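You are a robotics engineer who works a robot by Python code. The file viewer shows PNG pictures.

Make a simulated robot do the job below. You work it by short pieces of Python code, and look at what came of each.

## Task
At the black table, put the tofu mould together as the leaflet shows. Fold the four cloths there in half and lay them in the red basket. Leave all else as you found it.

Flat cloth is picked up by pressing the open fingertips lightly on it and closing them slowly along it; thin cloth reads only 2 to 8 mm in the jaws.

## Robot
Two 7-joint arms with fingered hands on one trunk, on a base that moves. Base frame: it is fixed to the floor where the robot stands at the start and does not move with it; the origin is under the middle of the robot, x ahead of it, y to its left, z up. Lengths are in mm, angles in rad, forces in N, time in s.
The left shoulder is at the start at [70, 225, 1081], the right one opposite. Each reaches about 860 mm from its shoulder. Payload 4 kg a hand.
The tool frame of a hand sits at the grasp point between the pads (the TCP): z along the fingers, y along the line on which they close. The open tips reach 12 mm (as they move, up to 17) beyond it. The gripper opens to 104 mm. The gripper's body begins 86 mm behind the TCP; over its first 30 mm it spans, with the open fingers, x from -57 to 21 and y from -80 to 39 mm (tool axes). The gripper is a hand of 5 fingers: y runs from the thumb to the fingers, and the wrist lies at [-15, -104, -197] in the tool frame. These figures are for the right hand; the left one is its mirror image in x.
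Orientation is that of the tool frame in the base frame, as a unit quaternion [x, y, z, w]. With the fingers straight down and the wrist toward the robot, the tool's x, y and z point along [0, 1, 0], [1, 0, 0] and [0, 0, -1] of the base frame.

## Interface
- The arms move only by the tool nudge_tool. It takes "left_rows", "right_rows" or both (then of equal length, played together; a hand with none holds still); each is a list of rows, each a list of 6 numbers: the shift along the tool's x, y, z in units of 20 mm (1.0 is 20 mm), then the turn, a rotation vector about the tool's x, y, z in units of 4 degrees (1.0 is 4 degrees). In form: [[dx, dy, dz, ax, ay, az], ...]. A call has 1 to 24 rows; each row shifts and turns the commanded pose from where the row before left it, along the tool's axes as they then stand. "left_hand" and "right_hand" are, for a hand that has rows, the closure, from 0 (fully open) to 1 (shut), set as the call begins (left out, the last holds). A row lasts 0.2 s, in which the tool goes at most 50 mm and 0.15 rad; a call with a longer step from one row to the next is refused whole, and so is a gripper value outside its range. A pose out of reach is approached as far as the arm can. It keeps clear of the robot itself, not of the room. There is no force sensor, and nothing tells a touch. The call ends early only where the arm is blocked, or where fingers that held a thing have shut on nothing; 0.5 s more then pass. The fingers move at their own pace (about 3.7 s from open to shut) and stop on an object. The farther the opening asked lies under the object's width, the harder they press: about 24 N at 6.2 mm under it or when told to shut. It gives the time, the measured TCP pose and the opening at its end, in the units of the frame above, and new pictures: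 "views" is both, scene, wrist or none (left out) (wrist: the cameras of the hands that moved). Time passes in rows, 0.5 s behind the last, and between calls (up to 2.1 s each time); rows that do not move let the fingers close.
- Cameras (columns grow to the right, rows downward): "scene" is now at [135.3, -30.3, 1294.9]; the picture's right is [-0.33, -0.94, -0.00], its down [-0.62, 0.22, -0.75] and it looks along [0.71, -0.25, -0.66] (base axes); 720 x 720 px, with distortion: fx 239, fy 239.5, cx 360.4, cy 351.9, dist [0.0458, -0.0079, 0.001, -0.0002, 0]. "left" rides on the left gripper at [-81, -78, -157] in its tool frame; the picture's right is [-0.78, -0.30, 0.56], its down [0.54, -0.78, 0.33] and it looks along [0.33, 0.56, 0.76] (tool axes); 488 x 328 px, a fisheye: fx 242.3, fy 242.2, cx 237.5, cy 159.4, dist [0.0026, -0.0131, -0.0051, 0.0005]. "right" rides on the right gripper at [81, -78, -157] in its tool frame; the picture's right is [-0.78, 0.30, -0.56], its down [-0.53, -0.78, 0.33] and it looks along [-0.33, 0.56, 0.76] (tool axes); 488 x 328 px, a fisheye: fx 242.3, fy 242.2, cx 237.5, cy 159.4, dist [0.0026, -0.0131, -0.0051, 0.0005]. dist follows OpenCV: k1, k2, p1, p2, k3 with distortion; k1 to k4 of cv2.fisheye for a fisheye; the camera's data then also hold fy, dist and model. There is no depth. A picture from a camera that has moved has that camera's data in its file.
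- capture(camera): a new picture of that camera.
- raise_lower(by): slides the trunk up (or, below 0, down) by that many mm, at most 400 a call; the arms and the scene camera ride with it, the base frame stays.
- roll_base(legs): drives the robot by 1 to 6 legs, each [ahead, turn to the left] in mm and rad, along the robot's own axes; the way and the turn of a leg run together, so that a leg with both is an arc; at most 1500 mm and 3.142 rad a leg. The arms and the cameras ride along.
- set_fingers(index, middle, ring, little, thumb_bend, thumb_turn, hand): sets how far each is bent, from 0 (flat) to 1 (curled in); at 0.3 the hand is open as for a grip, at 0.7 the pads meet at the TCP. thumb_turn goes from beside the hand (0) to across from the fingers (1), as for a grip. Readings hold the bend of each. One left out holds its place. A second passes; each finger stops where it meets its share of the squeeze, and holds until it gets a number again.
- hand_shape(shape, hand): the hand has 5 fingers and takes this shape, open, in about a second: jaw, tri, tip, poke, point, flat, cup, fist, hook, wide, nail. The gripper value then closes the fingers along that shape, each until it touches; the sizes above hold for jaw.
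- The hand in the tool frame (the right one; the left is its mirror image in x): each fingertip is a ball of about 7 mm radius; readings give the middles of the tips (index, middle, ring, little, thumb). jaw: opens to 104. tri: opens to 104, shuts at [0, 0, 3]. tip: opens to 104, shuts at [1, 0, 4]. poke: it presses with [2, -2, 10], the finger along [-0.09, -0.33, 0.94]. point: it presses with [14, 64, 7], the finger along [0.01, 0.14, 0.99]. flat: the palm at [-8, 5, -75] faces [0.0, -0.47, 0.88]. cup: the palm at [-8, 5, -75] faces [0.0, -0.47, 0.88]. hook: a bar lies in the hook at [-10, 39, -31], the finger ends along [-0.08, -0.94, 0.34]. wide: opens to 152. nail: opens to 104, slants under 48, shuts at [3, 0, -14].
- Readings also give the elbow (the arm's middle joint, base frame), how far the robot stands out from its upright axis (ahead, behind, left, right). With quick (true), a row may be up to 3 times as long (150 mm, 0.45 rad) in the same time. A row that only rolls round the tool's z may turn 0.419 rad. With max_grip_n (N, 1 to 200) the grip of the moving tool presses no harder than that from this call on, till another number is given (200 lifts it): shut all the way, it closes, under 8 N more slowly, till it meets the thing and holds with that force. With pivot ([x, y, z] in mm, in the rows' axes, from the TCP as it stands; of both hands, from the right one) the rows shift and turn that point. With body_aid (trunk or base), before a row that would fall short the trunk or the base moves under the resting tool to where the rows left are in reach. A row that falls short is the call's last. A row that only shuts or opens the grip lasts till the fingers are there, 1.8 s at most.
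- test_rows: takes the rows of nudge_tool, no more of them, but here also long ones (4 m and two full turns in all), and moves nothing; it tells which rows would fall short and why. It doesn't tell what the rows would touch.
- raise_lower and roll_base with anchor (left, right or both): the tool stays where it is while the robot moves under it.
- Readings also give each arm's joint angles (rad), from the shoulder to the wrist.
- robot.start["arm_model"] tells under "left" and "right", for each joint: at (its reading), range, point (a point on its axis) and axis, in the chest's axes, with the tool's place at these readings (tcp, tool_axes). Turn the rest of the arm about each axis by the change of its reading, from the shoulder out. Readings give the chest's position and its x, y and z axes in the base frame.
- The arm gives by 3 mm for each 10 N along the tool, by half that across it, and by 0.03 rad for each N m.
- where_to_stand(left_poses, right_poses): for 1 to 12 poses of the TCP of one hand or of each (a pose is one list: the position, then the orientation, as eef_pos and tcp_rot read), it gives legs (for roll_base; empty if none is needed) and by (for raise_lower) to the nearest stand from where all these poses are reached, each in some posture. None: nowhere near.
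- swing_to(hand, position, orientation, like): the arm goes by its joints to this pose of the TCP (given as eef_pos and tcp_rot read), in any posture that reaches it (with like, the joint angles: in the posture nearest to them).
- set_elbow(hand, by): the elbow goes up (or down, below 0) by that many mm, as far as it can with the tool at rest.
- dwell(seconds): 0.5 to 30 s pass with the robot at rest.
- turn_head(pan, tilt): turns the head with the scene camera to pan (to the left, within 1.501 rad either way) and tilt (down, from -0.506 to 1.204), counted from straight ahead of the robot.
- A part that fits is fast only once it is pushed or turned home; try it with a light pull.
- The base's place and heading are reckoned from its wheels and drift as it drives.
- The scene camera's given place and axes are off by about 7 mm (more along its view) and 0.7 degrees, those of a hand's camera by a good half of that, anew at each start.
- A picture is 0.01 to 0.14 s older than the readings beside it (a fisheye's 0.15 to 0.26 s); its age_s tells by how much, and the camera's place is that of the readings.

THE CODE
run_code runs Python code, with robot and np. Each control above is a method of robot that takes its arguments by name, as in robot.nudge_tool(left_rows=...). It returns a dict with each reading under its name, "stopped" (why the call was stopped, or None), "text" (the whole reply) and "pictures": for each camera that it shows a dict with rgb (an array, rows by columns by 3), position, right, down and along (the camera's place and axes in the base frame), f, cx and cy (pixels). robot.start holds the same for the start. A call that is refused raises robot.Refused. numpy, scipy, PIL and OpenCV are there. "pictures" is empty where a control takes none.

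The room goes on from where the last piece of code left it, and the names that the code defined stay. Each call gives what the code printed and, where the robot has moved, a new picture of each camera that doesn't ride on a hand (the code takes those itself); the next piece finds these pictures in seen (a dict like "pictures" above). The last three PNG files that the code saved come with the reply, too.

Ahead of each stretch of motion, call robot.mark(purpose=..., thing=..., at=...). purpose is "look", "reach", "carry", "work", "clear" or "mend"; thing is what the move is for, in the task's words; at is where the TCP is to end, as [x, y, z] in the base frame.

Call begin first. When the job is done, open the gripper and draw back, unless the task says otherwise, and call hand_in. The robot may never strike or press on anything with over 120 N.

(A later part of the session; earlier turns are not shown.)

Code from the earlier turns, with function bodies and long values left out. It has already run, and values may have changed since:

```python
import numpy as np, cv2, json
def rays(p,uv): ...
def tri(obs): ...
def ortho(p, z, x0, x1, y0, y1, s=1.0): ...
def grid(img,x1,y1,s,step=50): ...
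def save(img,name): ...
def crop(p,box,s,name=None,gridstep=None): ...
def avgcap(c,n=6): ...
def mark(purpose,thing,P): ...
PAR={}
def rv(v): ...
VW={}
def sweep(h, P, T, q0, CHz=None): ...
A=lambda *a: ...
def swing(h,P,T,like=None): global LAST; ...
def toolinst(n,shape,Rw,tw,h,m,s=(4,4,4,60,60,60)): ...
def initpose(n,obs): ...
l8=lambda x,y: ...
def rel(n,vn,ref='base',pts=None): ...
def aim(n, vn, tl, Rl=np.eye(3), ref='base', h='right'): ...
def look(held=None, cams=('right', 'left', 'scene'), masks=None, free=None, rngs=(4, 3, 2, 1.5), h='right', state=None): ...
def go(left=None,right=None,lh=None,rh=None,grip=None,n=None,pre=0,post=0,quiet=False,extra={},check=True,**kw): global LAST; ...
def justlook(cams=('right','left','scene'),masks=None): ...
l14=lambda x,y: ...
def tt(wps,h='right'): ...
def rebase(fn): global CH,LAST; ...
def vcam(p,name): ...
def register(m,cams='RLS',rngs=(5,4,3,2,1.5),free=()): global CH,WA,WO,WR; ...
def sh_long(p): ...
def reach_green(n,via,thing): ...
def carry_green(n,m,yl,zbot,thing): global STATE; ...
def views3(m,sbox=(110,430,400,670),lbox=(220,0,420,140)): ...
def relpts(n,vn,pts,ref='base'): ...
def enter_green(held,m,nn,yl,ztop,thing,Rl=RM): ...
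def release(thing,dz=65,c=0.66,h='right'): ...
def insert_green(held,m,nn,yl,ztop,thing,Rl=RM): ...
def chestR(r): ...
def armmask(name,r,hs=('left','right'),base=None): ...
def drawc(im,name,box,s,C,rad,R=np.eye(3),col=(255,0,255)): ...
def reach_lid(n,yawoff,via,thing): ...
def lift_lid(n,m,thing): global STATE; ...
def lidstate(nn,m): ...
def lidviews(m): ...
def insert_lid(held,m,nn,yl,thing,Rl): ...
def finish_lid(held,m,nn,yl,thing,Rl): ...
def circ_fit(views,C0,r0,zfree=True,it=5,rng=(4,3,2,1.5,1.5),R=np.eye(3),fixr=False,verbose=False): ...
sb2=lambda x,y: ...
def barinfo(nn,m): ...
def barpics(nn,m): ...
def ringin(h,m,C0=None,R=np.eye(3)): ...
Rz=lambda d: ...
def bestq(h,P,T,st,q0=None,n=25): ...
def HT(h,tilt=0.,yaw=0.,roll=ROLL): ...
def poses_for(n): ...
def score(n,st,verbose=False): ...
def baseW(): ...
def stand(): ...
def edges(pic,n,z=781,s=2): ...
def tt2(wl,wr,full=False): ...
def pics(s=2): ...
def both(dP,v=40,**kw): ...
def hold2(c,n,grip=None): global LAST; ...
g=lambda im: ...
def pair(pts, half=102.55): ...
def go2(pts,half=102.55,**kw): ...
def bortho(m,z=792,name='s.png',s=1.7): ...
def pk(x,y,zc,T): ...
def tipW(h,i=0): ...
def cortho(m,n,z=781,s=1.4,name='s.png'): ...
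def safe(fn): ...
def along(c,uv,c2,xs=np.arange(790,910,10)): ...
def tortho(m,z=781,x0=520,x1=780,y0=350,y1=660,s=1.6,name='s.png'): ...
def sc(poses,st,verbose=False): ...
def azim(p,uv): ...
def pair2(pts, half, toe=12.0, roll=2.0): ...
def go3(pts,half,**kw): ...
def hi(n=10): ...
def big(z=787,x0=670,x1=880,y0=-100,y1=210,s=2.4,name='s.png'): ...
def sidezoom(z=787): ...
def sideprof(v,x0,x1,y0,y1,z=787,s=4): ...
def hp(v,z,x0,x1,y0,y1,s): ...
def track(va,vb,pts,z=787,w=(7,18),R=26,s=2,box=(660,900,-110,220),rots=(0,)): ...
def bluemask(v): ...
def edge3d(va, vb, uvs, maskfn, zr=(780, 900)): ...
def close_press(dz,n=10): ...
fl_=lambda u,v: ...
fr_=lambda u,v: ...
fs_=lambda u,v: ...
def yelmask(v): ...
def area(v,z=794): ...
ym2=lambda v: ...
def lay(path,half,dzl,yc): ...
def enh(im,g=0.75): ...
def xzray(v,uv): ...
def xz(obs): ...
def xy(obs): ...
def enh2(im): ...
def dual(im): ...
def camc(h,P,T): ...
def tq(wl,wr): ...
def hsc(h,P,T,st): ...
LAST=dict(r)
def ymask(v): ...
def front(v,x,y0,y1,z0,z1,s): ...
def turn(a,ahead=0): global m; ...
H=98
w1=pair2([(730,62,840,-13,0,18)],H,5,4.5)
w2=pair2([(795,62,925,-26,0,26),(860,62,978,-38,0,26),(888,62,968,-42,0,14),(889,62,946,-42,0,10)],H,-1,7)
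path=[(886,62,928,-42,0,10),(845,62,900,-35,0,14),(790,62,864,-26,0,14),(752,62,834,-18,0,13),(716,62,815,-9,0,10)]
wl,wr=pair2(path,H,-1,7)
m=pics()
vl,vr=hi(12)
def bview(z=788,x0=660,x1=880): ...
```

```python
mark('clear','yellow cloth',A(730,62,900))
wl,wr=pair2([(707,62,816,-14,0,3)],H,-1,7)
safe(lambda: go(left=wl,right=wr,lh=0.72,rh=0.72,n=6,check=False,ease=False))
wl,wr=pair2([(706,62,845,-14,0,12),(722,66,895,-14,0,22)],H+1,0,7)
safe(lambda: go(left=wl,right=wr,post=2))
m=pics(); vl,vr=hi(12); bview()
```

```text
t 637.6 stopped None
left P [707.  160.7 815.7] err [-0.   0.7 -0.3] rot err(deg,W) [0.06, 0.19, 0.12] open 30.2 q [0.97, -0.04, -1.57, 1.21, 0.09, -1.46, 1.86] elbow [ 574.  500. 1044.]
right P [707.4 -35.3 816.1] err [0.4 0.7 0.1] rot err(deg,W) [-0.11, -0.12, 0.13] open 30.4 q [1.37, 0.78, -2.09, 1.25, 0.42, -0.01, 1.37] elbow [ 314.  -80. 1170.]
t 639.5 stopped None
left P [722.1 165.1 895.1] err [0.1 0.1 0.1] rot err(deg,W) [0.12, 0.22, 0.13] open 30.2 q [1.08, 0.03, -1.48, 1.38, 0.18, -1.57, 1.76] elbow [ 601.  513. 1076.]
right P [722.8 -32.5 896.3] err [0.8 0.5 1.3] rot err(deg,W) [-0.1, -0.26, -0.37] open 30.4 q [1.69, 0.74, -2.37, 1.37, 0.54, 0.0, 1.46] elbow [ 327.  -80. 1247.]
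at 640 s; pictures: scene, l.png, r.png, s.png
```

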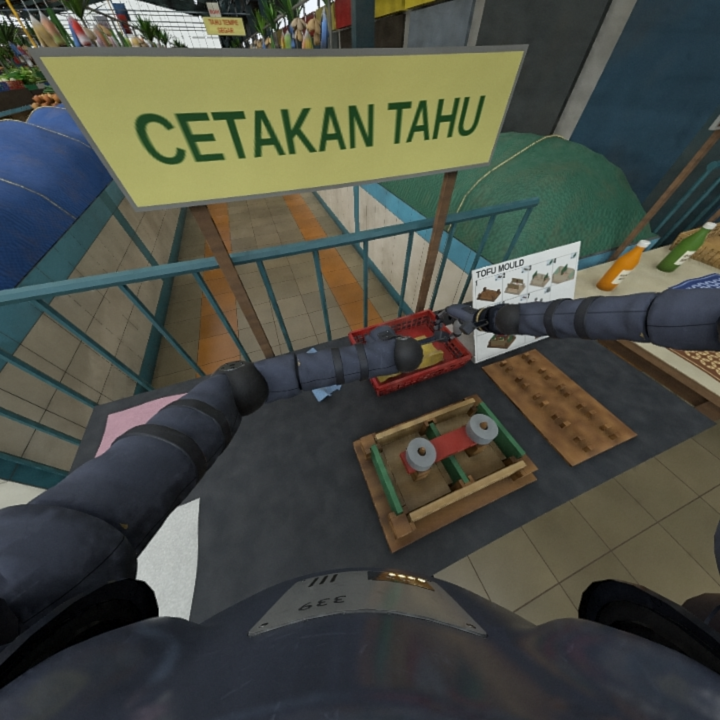

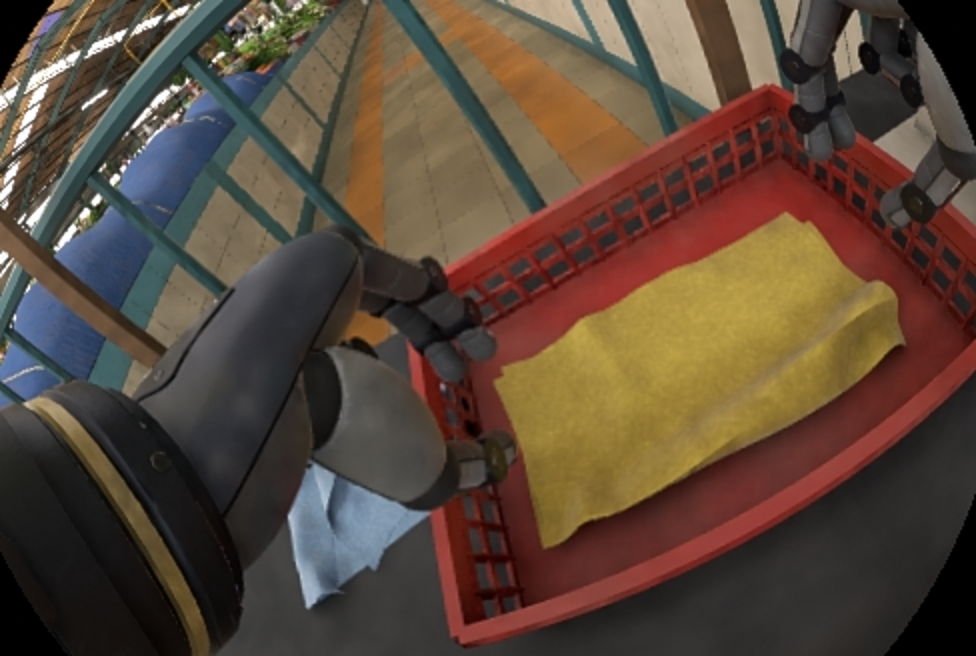

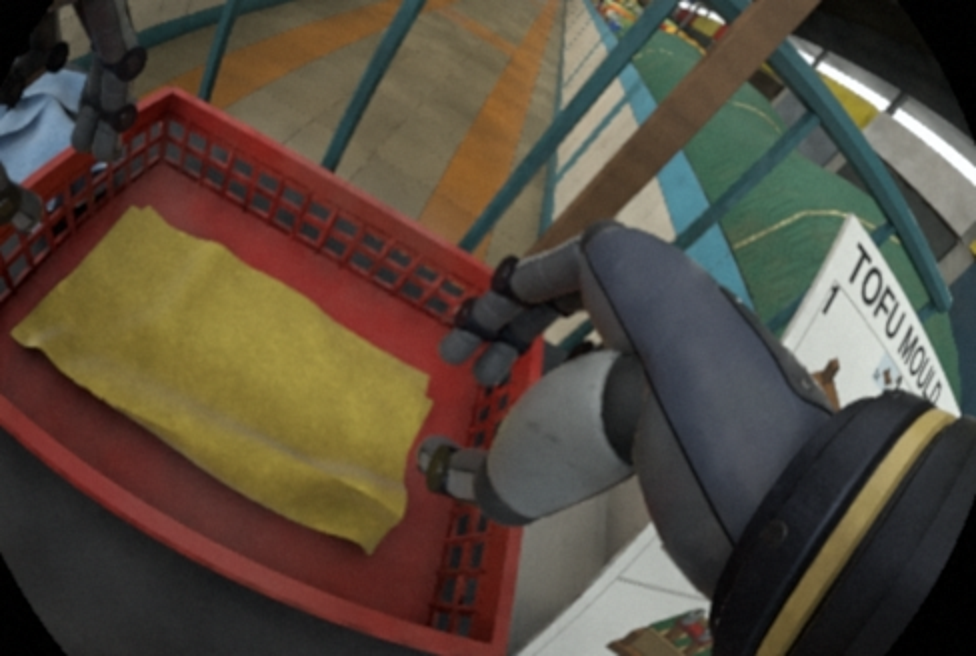

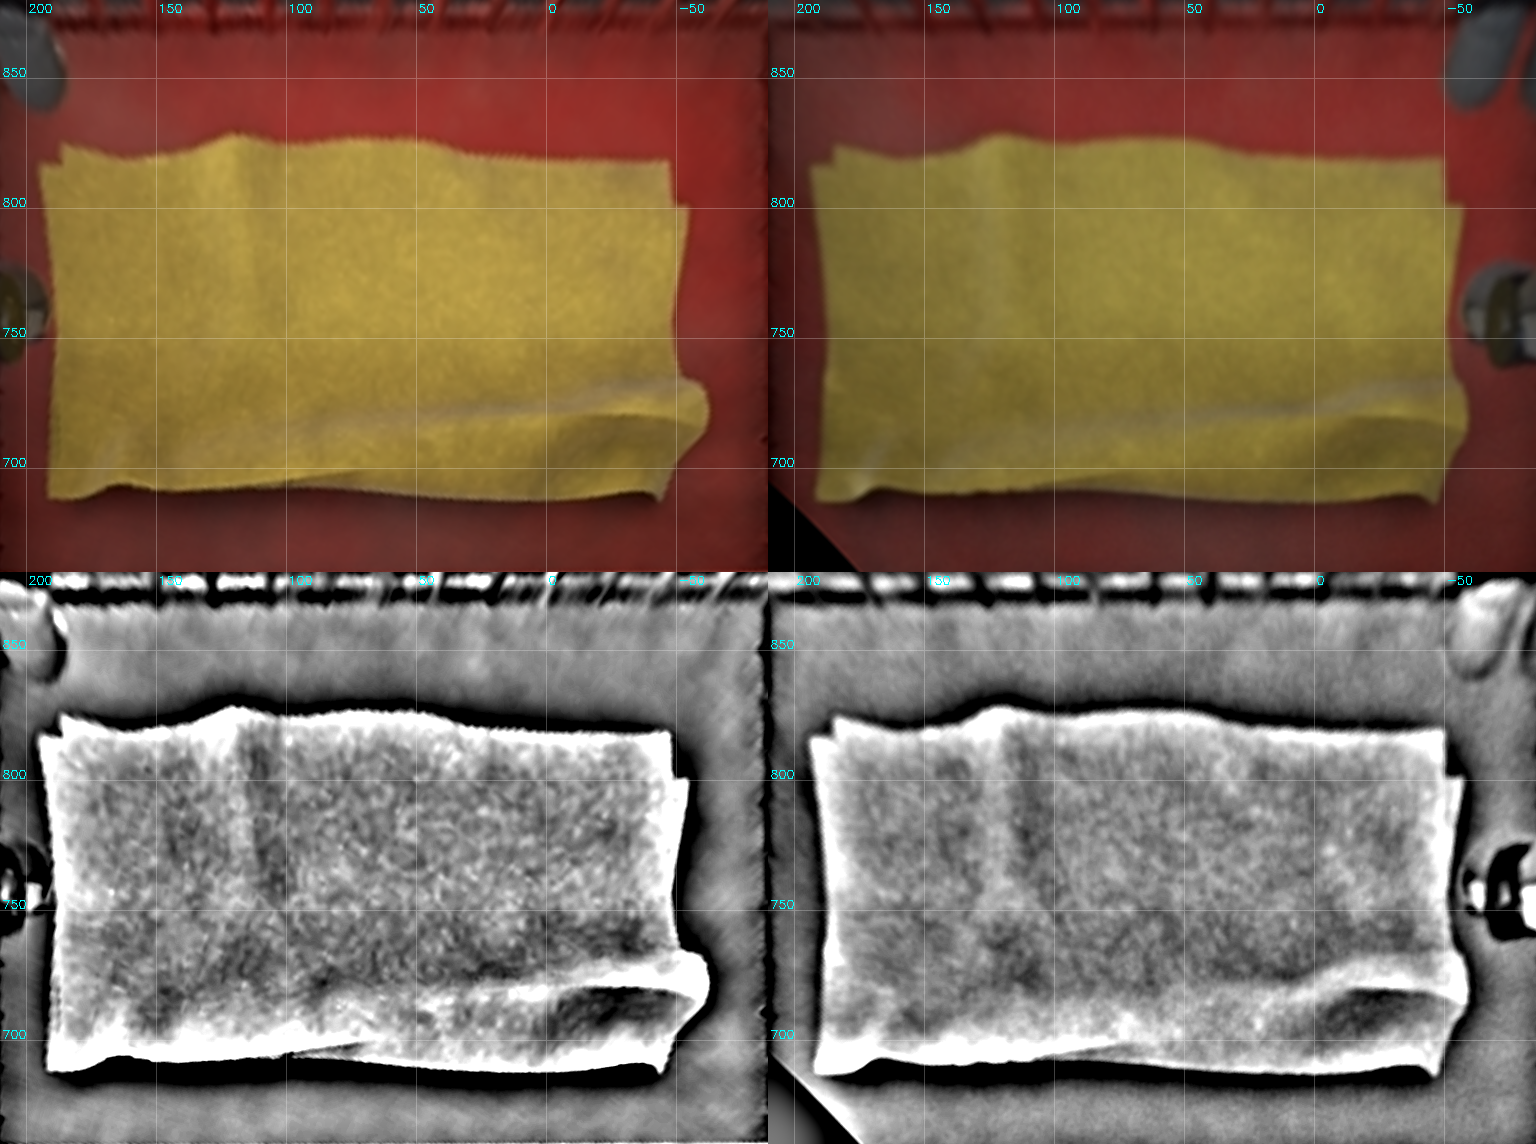

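```python
print(m,[k for k in VW.keys()][-60:])
ims=[]
for nm in ['L189','R189','R187','S174']:
    if nm in VW:
        v=vcam(PAR,nm); o=ortho(v,783,670,930,200,450,3); ims.append(grid(o,930,450,3))
        print(nm,v['position'].round())
save(np.vstack([np.hstack(ims[:2]),np.hstack(ims[2:4])]),'s.png')
```

```text
194 ['S174', 'R175', 'L175', 'S175', 'R176', 'L176', 'S176', 'R177', 'L177', 'S177', 'R178', 'L178', 'S178', 'R179', 'L179', 'S179', 'R180', 'L180', 'S180', 'R181', 'L181', 'S181', 'R182', 'L182', 'S182', 'R183', 'L183', 'S183', 'R184', 'L184', 'S184', 'R185', 'L185', 'S185', 'R186', 'L186', 'S186', 'R187', 'L187', 'S187', 'R188', 'L188', 'R189', 'L189', 'S189', 'R190', 'L190', 'S190', 'R191', 'L191', 'S191', 'R192', 'L192', 'S192', 'R193', 'L193', 'S193', 'R194', 'L194', 'S194']
L189 [ 599.  365. 1111.]
R189 [ 573.  282. 1112.]
R187 [ 606.  453. 1112.]
S174 [ 323.  451. 1428.]
at 640 s; pictures: s.png
```

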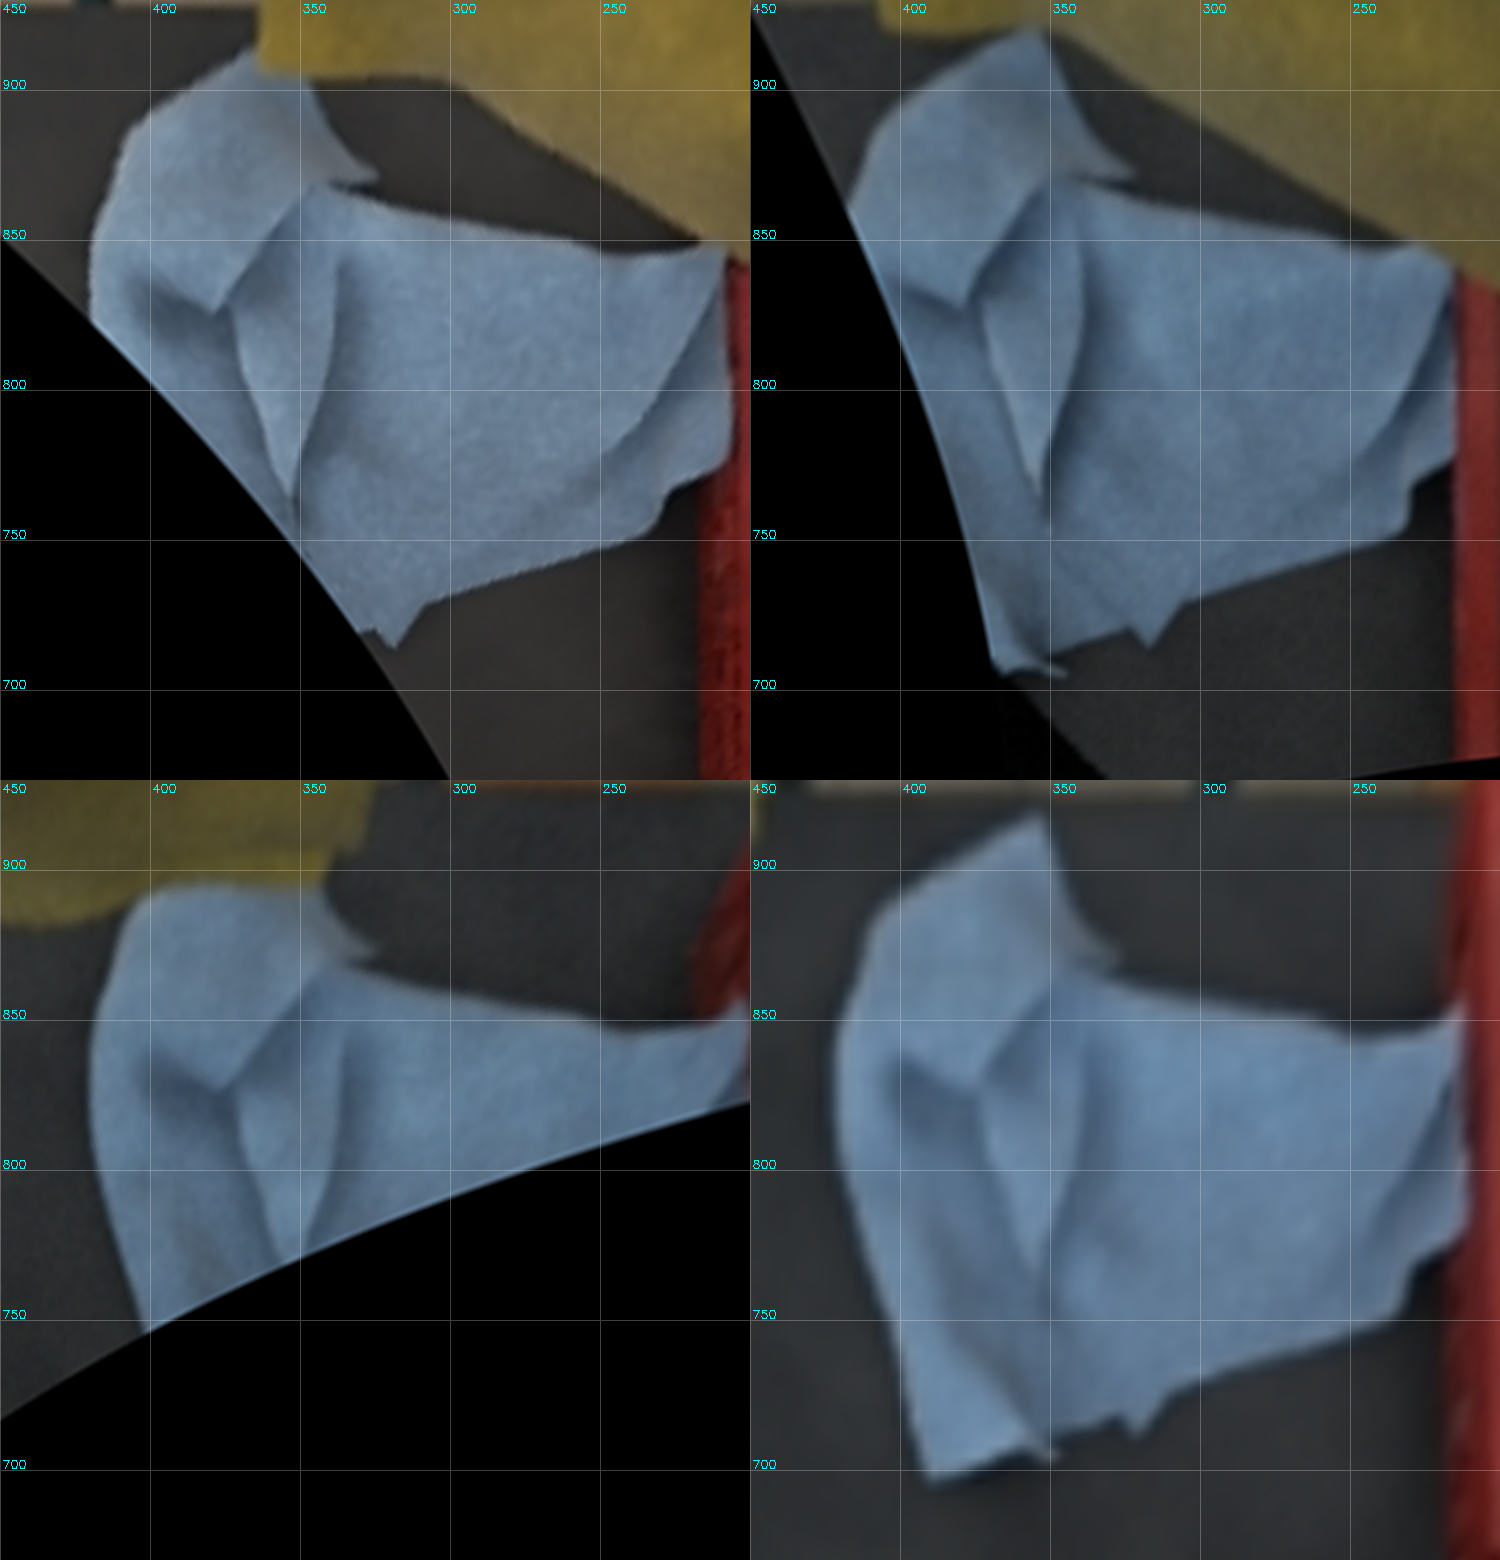

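```python
mark('reach','blue cloth corner',A(815,262,793))
wl=[(A(760,240,915),HT('left',-12,0,6),28),(A(800,300,885),HT('left',-8,0,4),22)]
wr=[(A(745,40,925),HT('right',-14,0,7),28),(A(770,105,930),HT('right',-14,0,7),22)]
safe(lambda: go(left=wl,right=wr,lh=0.58,rh=0.58,post=2))
m=pics(); vl,vr=hi(14)
p,_=avgcap('scene',8); vs=dict(vcam(PAR,'S'+m)); vs['rgb']=p['rgb']
def tview(z,x0,x1,y0,y1,s,views=None):
    views=views or (vl,vr)
    a=np.hstack([grid(ortho(v,z,x0,x1,y0,y1,s),x1,y1,s) for v in views])
    b=np.hstack([grid(np.repeat(enh2(ortho(v,z,x0,x1,y0,y1,s))[...,None],3,2),x1,y1,s) for v in views])
    save(np.vstack([a,b]),'s.png')
tview(783,680,930,190,440,2.8)
```

```text
t 641.7 stopped None
left P [800.4 300.5 885.4] err [0.4 0.5 0.4] rot err(deg,W) [-0.35, -0.21, -0.08] open 44.1 q [1.08, 0.42, -1.41, 1.58, 0.33, -1.43, 1.61] elbow [ 632.  638. 1088.]
right P [771.3 105.6 930.8] err [1.3 0.6 0.8] rot err(deg,W) [-0.07, -0.21, 0.12] open 43.5 q [1.72, 0.53, -2.26, 1.5, 0.57, -0.3, 1.57] elbow [ 384.  -38. 1263.]
at 642 s; pictures: scene, l.png, r.png, s.png
```

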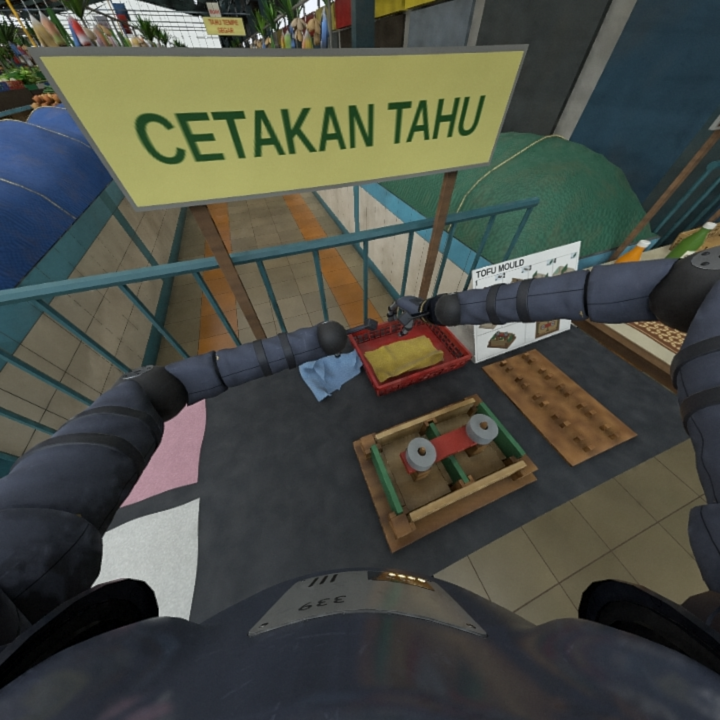

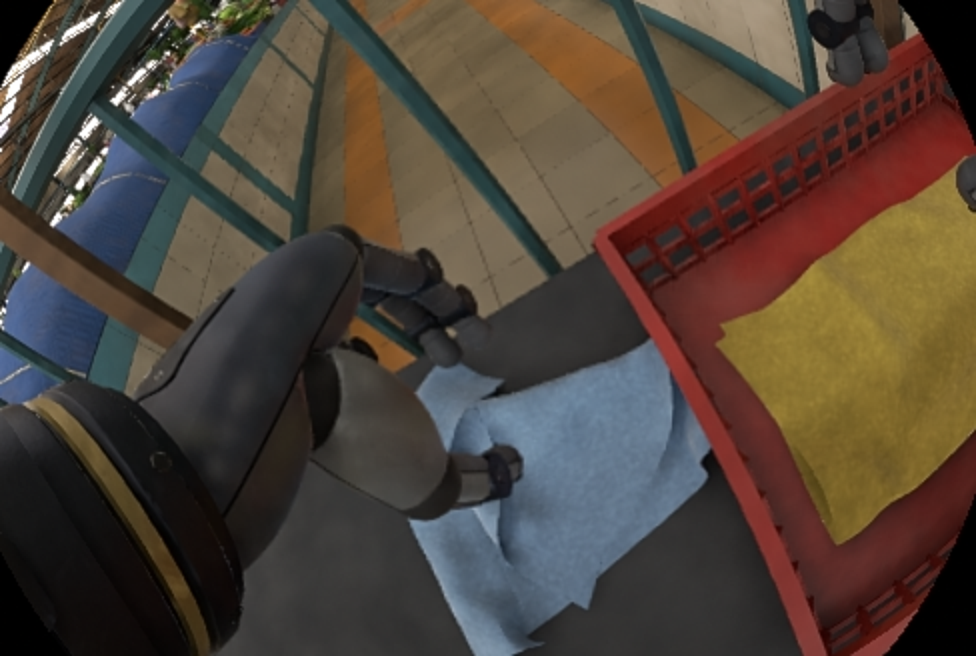

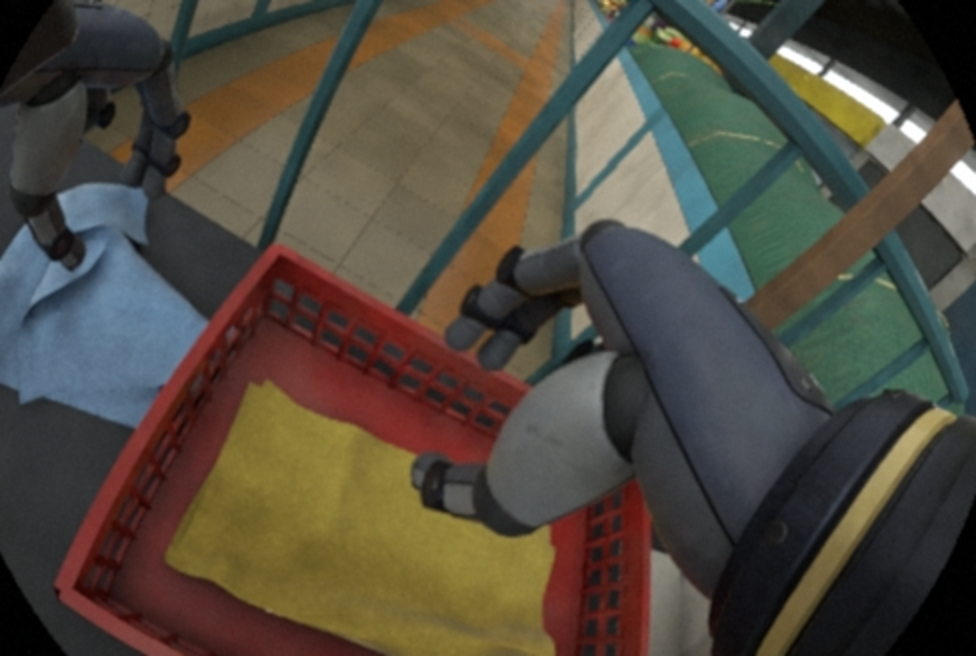

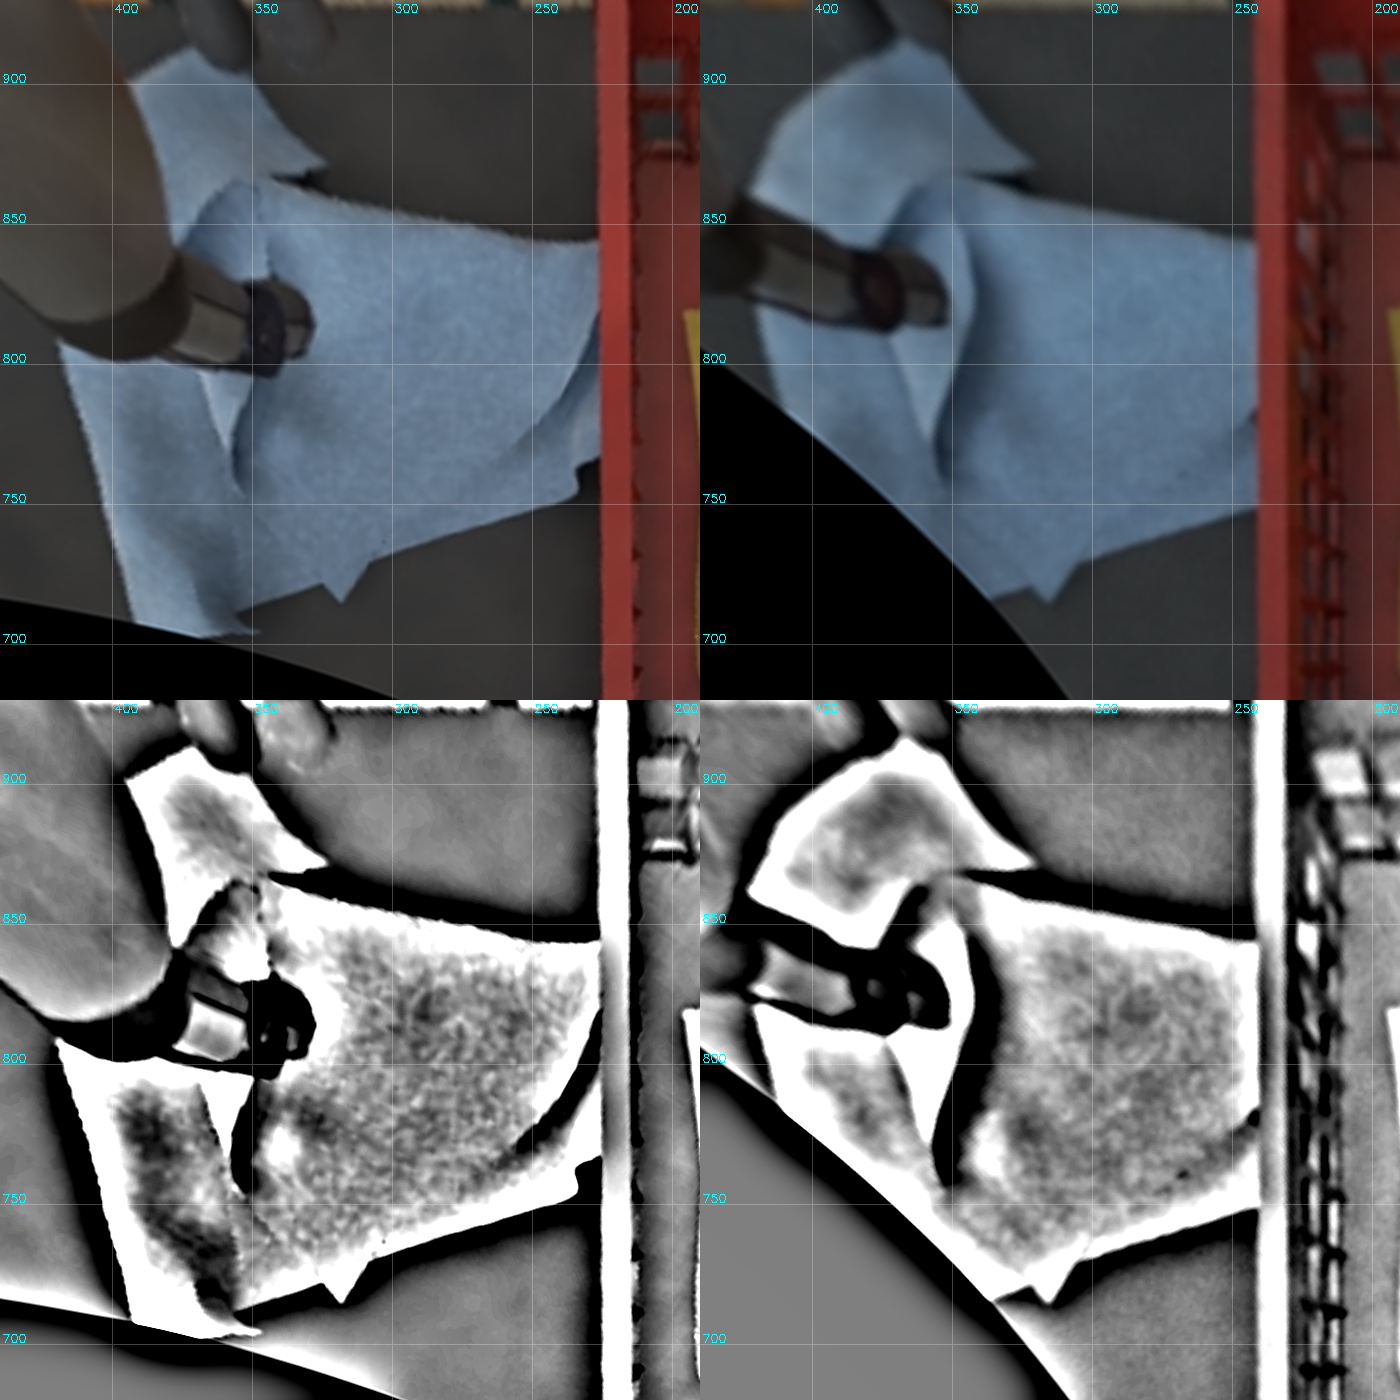

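```python
TL=HT('left',-1.5,0,5)
wl=[(A(808,262,850),HT('left',-3,0,5),16),(A(808,256,805),TL,14),(A(808,256,790),TL,6)]
wr=[(A(765,75,955),HT('right',-14,0,7),22)]
if tt2(wl,wr):
    safe(lambda: go(left=wl,right=wr,post=0))
    print([tipW('left',i).round(1) for i in (0,1,4)])
    safe(lambda: go(left=[(A(808,256,788.3),TL,5)],lh=1.0,post=9,check=False))
    print(LAST['left_fingertips'])
m=pics(); tortho(m,783,680,930,190,440,2)
```

```text
11 every row is in reach
t 645.1 stopped None
left P [808.5 256.  793.1] err [ 0.5 -0.   3.1] rot err(deg,W) [-0.14, -0.03, -0.07] open 43.8 q [1.0, 0.22, -1.42, 1.16, 0.37, -1.19, 1.56] elbow [ 610.  577. 1058.]
right P [765.6  75.7 955.5] err [0.6 0.7 0.5] rot err(deg,W) [-0.16, -0.28, 0.11] open 43.5 q [1.83, 0.56, -2.35, 1.51, 0.66, -0.22, 1.53] elbow [ 371.  -43. 1290.]
[array([837.5, 246.9, 791.1]), array([838.1, 265.1, 789.1]), array([778.9, 256.7, 788.5])]
t 647.5 stopped None
left P [807.  254.2 791.2] err [-1.  -1.8  2.9] rot err(deg,W) [-0.15, -0.03, -0.14] open 2.0 q [1.0, 0.21, -1.42, 1.15, 0.36, -1.18, 1.56] elbow [ 609.  575. 1057.]
[[-9.6, -4.4, 2.0], [10.2, -4.2, 1.6], [24.9, -6.9, -59.0], [35.5, -8.0, -65.2], [1.3, -15.1, 0.6]]
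at 648 s; pictures: scene, l.png, r.png, s.png
```

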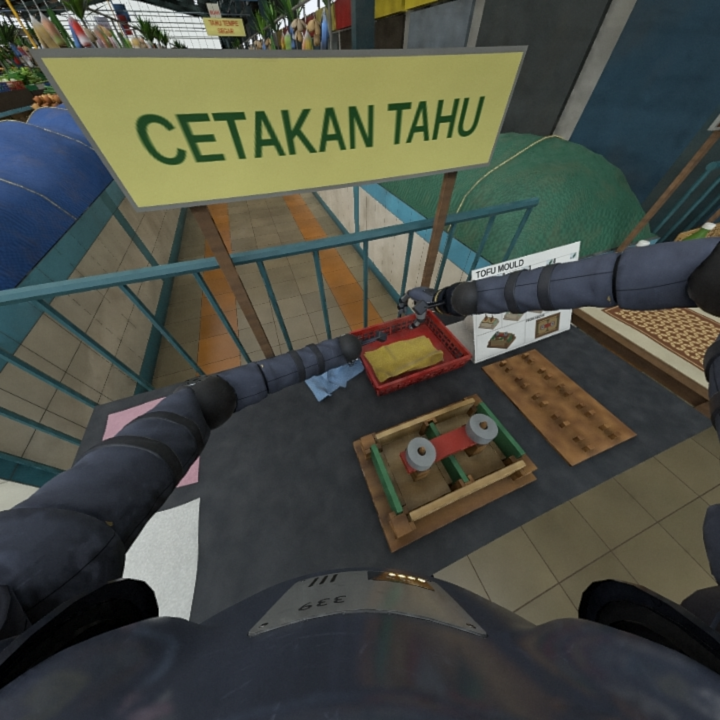

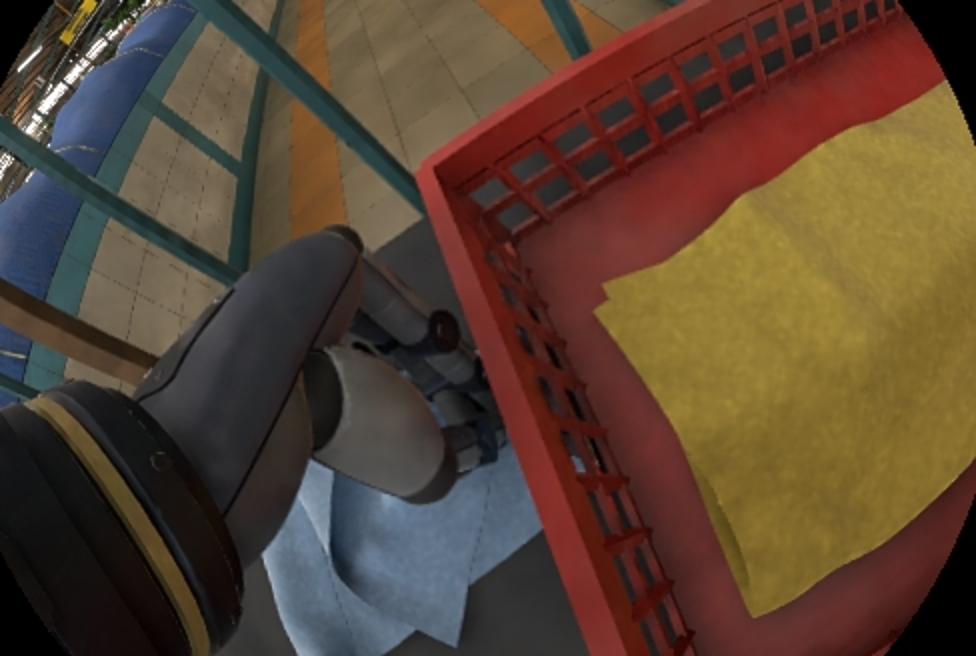

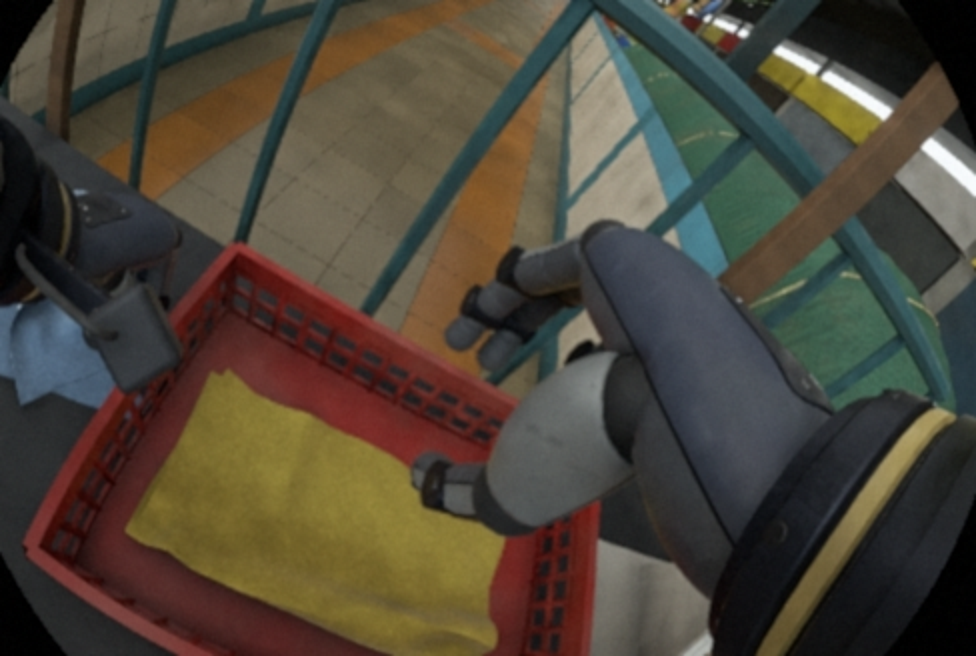

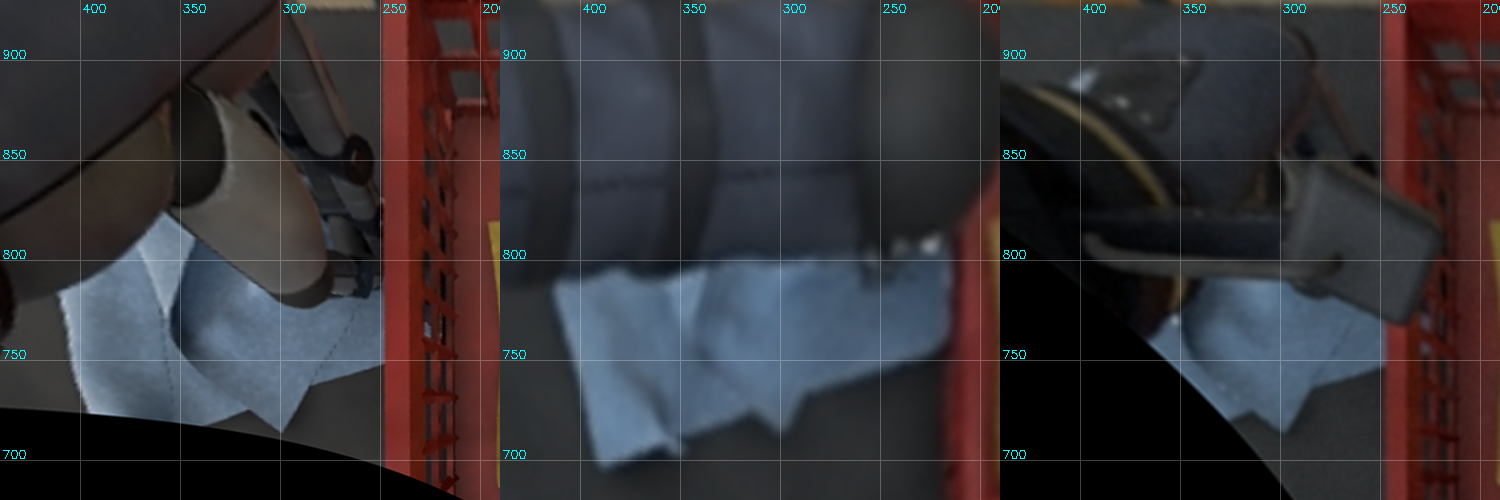

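```python
mark('mend','blue cloth',A(770,500,1010))
wl=[(A(807,268,815),HT('left',-3,0,5),12),(A(803,340,900),HT('left',-8,0,5),26),(A(775,490,1010),HT('left',-14,0,5),30)]
wr=[(A(760,90,955),HT('right',-14,0,7),12),(A(740,150,960),HT('right',-16,0,7),22),(A(700,270,965),HT('right',-20,5,7),26)]
if tt2(wl,wr): safe(lambda: go(left=wl,right=wr,post=3))
print(LAST['left_fingertips'])
m=pics(); p,_=avgcap('scene',8); vs=dict(vcam(PAR,'S'+m)); vs['rgb']=p['rgb']
save(enh(crop(vs,(200,290,400,440),5,gridstep=20)),'s.png')
```

```text
14 every row is in reach
t 651.5 stopped None
left P [ 775.1  491.1 1009.8] err [ 0.1  1.1 -0.2] rot err(deg,W) [0.19, 0.16, -0.03] open 0.0 q [1.14, 1.07, -1.28, 2.23, 0.47, -1.49, 1.54] elbow [ 587.  831. 1162.]
right P [701.2 270.3 964.7] err [ 1.2  0.3 -0.3] rot err(deg,W) [-0.13, -0.21, -0.0] open 43.5 q [1.64, 0.48, -2.04, 1.96, 0.27, -0.81, 1.77] elbow [ 398.  -26. 1241.]
[[-9.2, -2.5, 1.6], [7.9, -4.1, 2.2], [24.8, -4.7, -65.4], [36.8, -5.5, -69.9], [0.0, -12.8, 2.2]]
at 652 s; pictures: scene, l.png, r.png, s.png
```

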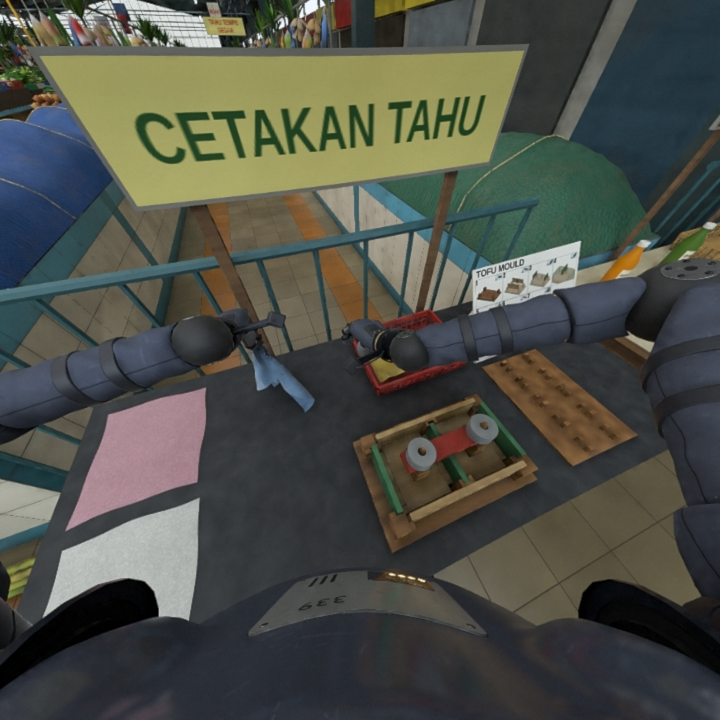

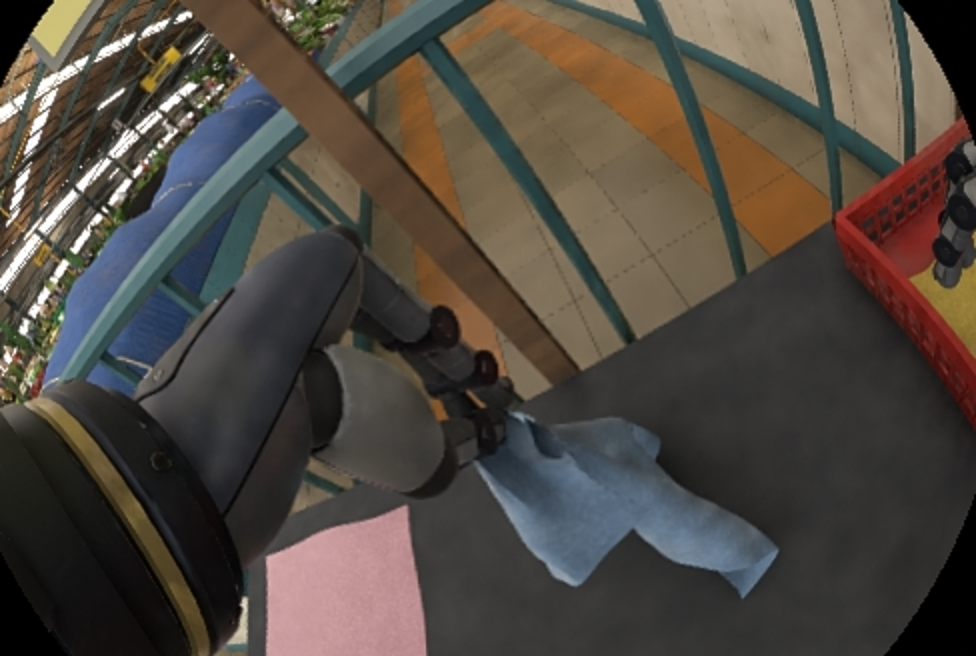

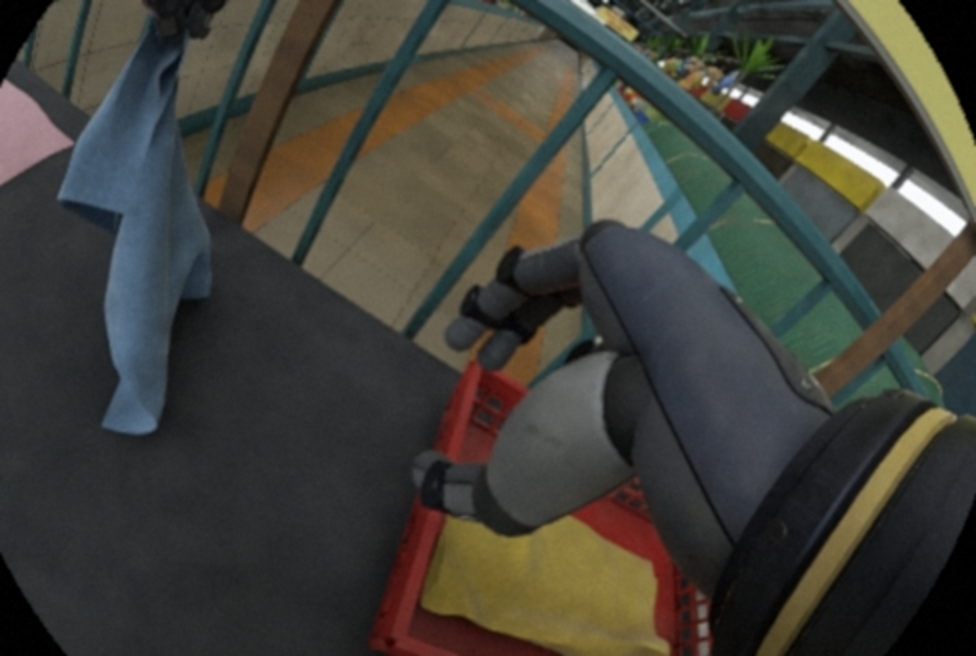

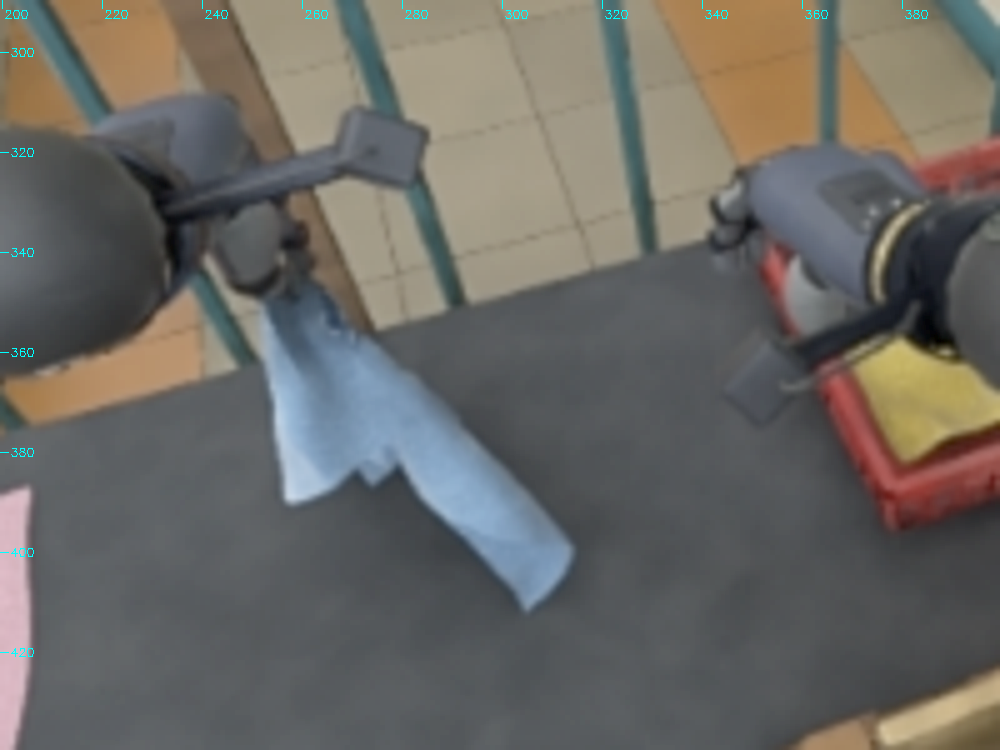

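```python
vl,vr=hi(14)
save(enh(crop(vl,(230,190,410,310),5.5,gridstep=20),0.7),'l.png')
save(enh(crop(vr,(10,0,130,230),4.5,gridstep=20),0.7),'r.png')
print('tip',tri([(vl,(372,298.5)),(vr,(51,214)),(vs,(305,411.5))]))
print('tube end',tri([(vl,(389,275)),(vr,(76,215)),(vs,(314,400))]))
print('left lobe',tri([(vl,(287,292)),(vr,(29,100)),(vs,(257,390))]))
print('far lobe',tri([(vl,(330,220)),(vr,(104,148))]))
```

```text
tip (array([681.5, 435. , 778.1]), [array([-0.1, -0.2]), array([-0.3, -0. ]), array([ 0.1, -0. ])])
tube end (array([698.9, 401.2, 793.8]), [array([-0.2,  0.5]), array([ 0.5, -0.3]), array([0.1, 0.1])])
left lobe (array([722.2, 521.7, 890.4]), [array([-7.1, -0.8]), array([-2. ,  0.8]), array([ 3.6, -0.3])])
far lobe (array([827.7, 445.1, 784.9]), [array([ 0.3, -0.9]), array([-0.8,  0.1])])
at 652 s; pictures: l.png, r.png
```

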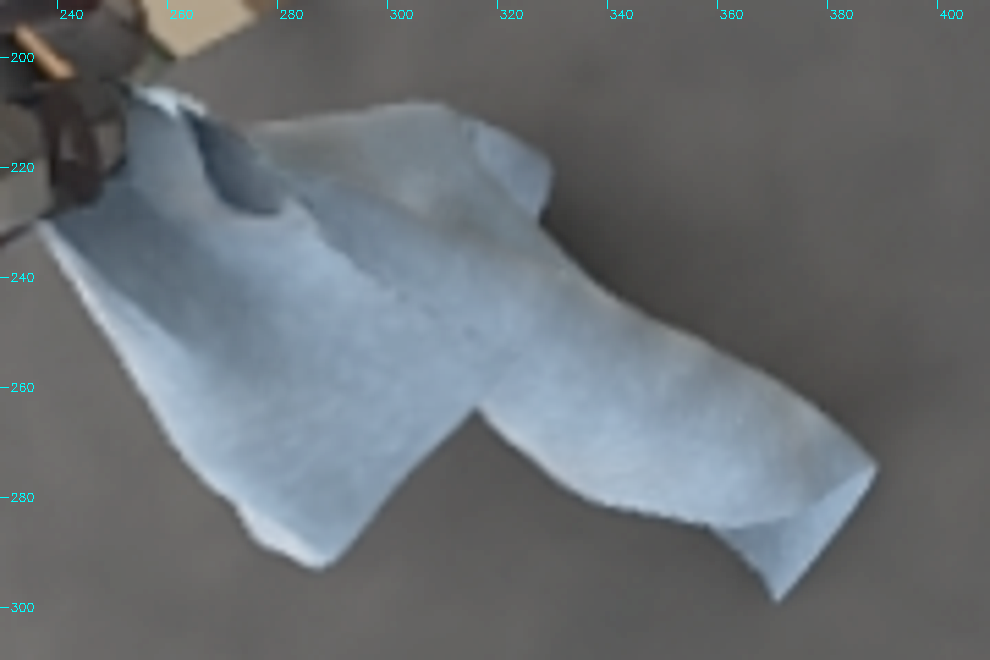

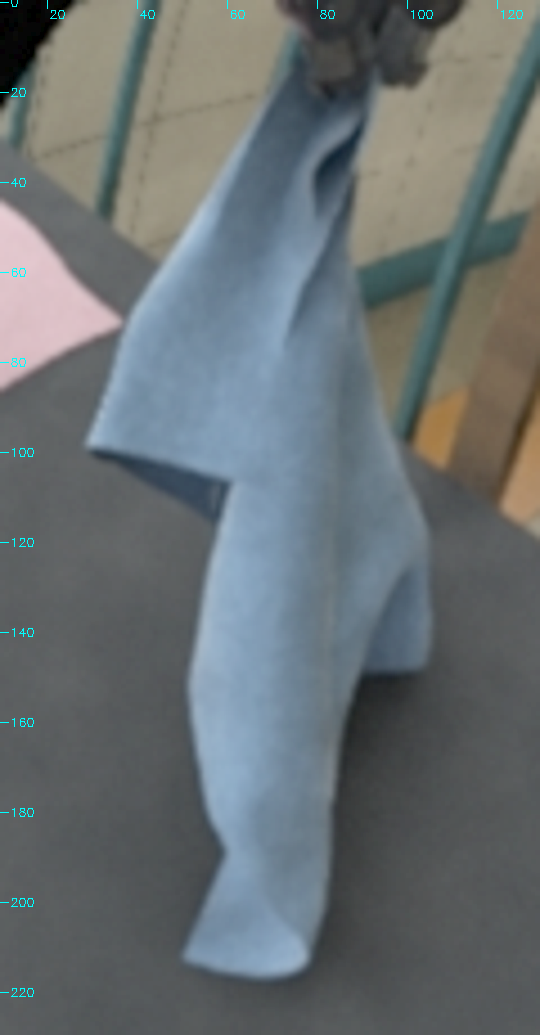

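```python
mark('mend','blue cloth',A(765,648,822))
wl=[(A(772,545,950),HT('left',-12,0,6),20),(A(768,605,880),HT('left',-10,0,8),20),(A(765,648,822),HT('left',-8,0,9),16)]
wr=[(A(705,370,905),HT('right',-10,0,6),20)]
if tt2(wl,wr): safe(lambda: go(left=wl,right=wr,post=3))
m=pics(); vl,vr=hi(14); p,_=avgcap('scene',8); vs=dict(vcam(PAR,'S'+m)); vs['rgb']=p['rgb']
tview(783,640,900,390,690,2.5)
```

```text
15 every row is in reach
t 656.3 stopped None
left P [764.5 647.6 822. ] err [-0.5 -0.4  0. ] rot err(deg,W) [-0.17, 0.09, 0.07] open 0.0 q [0.7, 1.4, -1.41, 1.98, 0.09, -0.72, 1.83] elbow [ 498.  912. 1173.]
right P [705.2 369.9 905.7] err [ 0.2 -0.1  0.7] rot err(deg,W) [0.02, -0.27, 0.07] open 43.5 q [1.54, 0.12, -2.02, 1.74, 0.51, -0.99, 1.8] elbow [ 468.   71. 1212.]
at 658 s; pictures: scene, l.png, r.png, s.png
```

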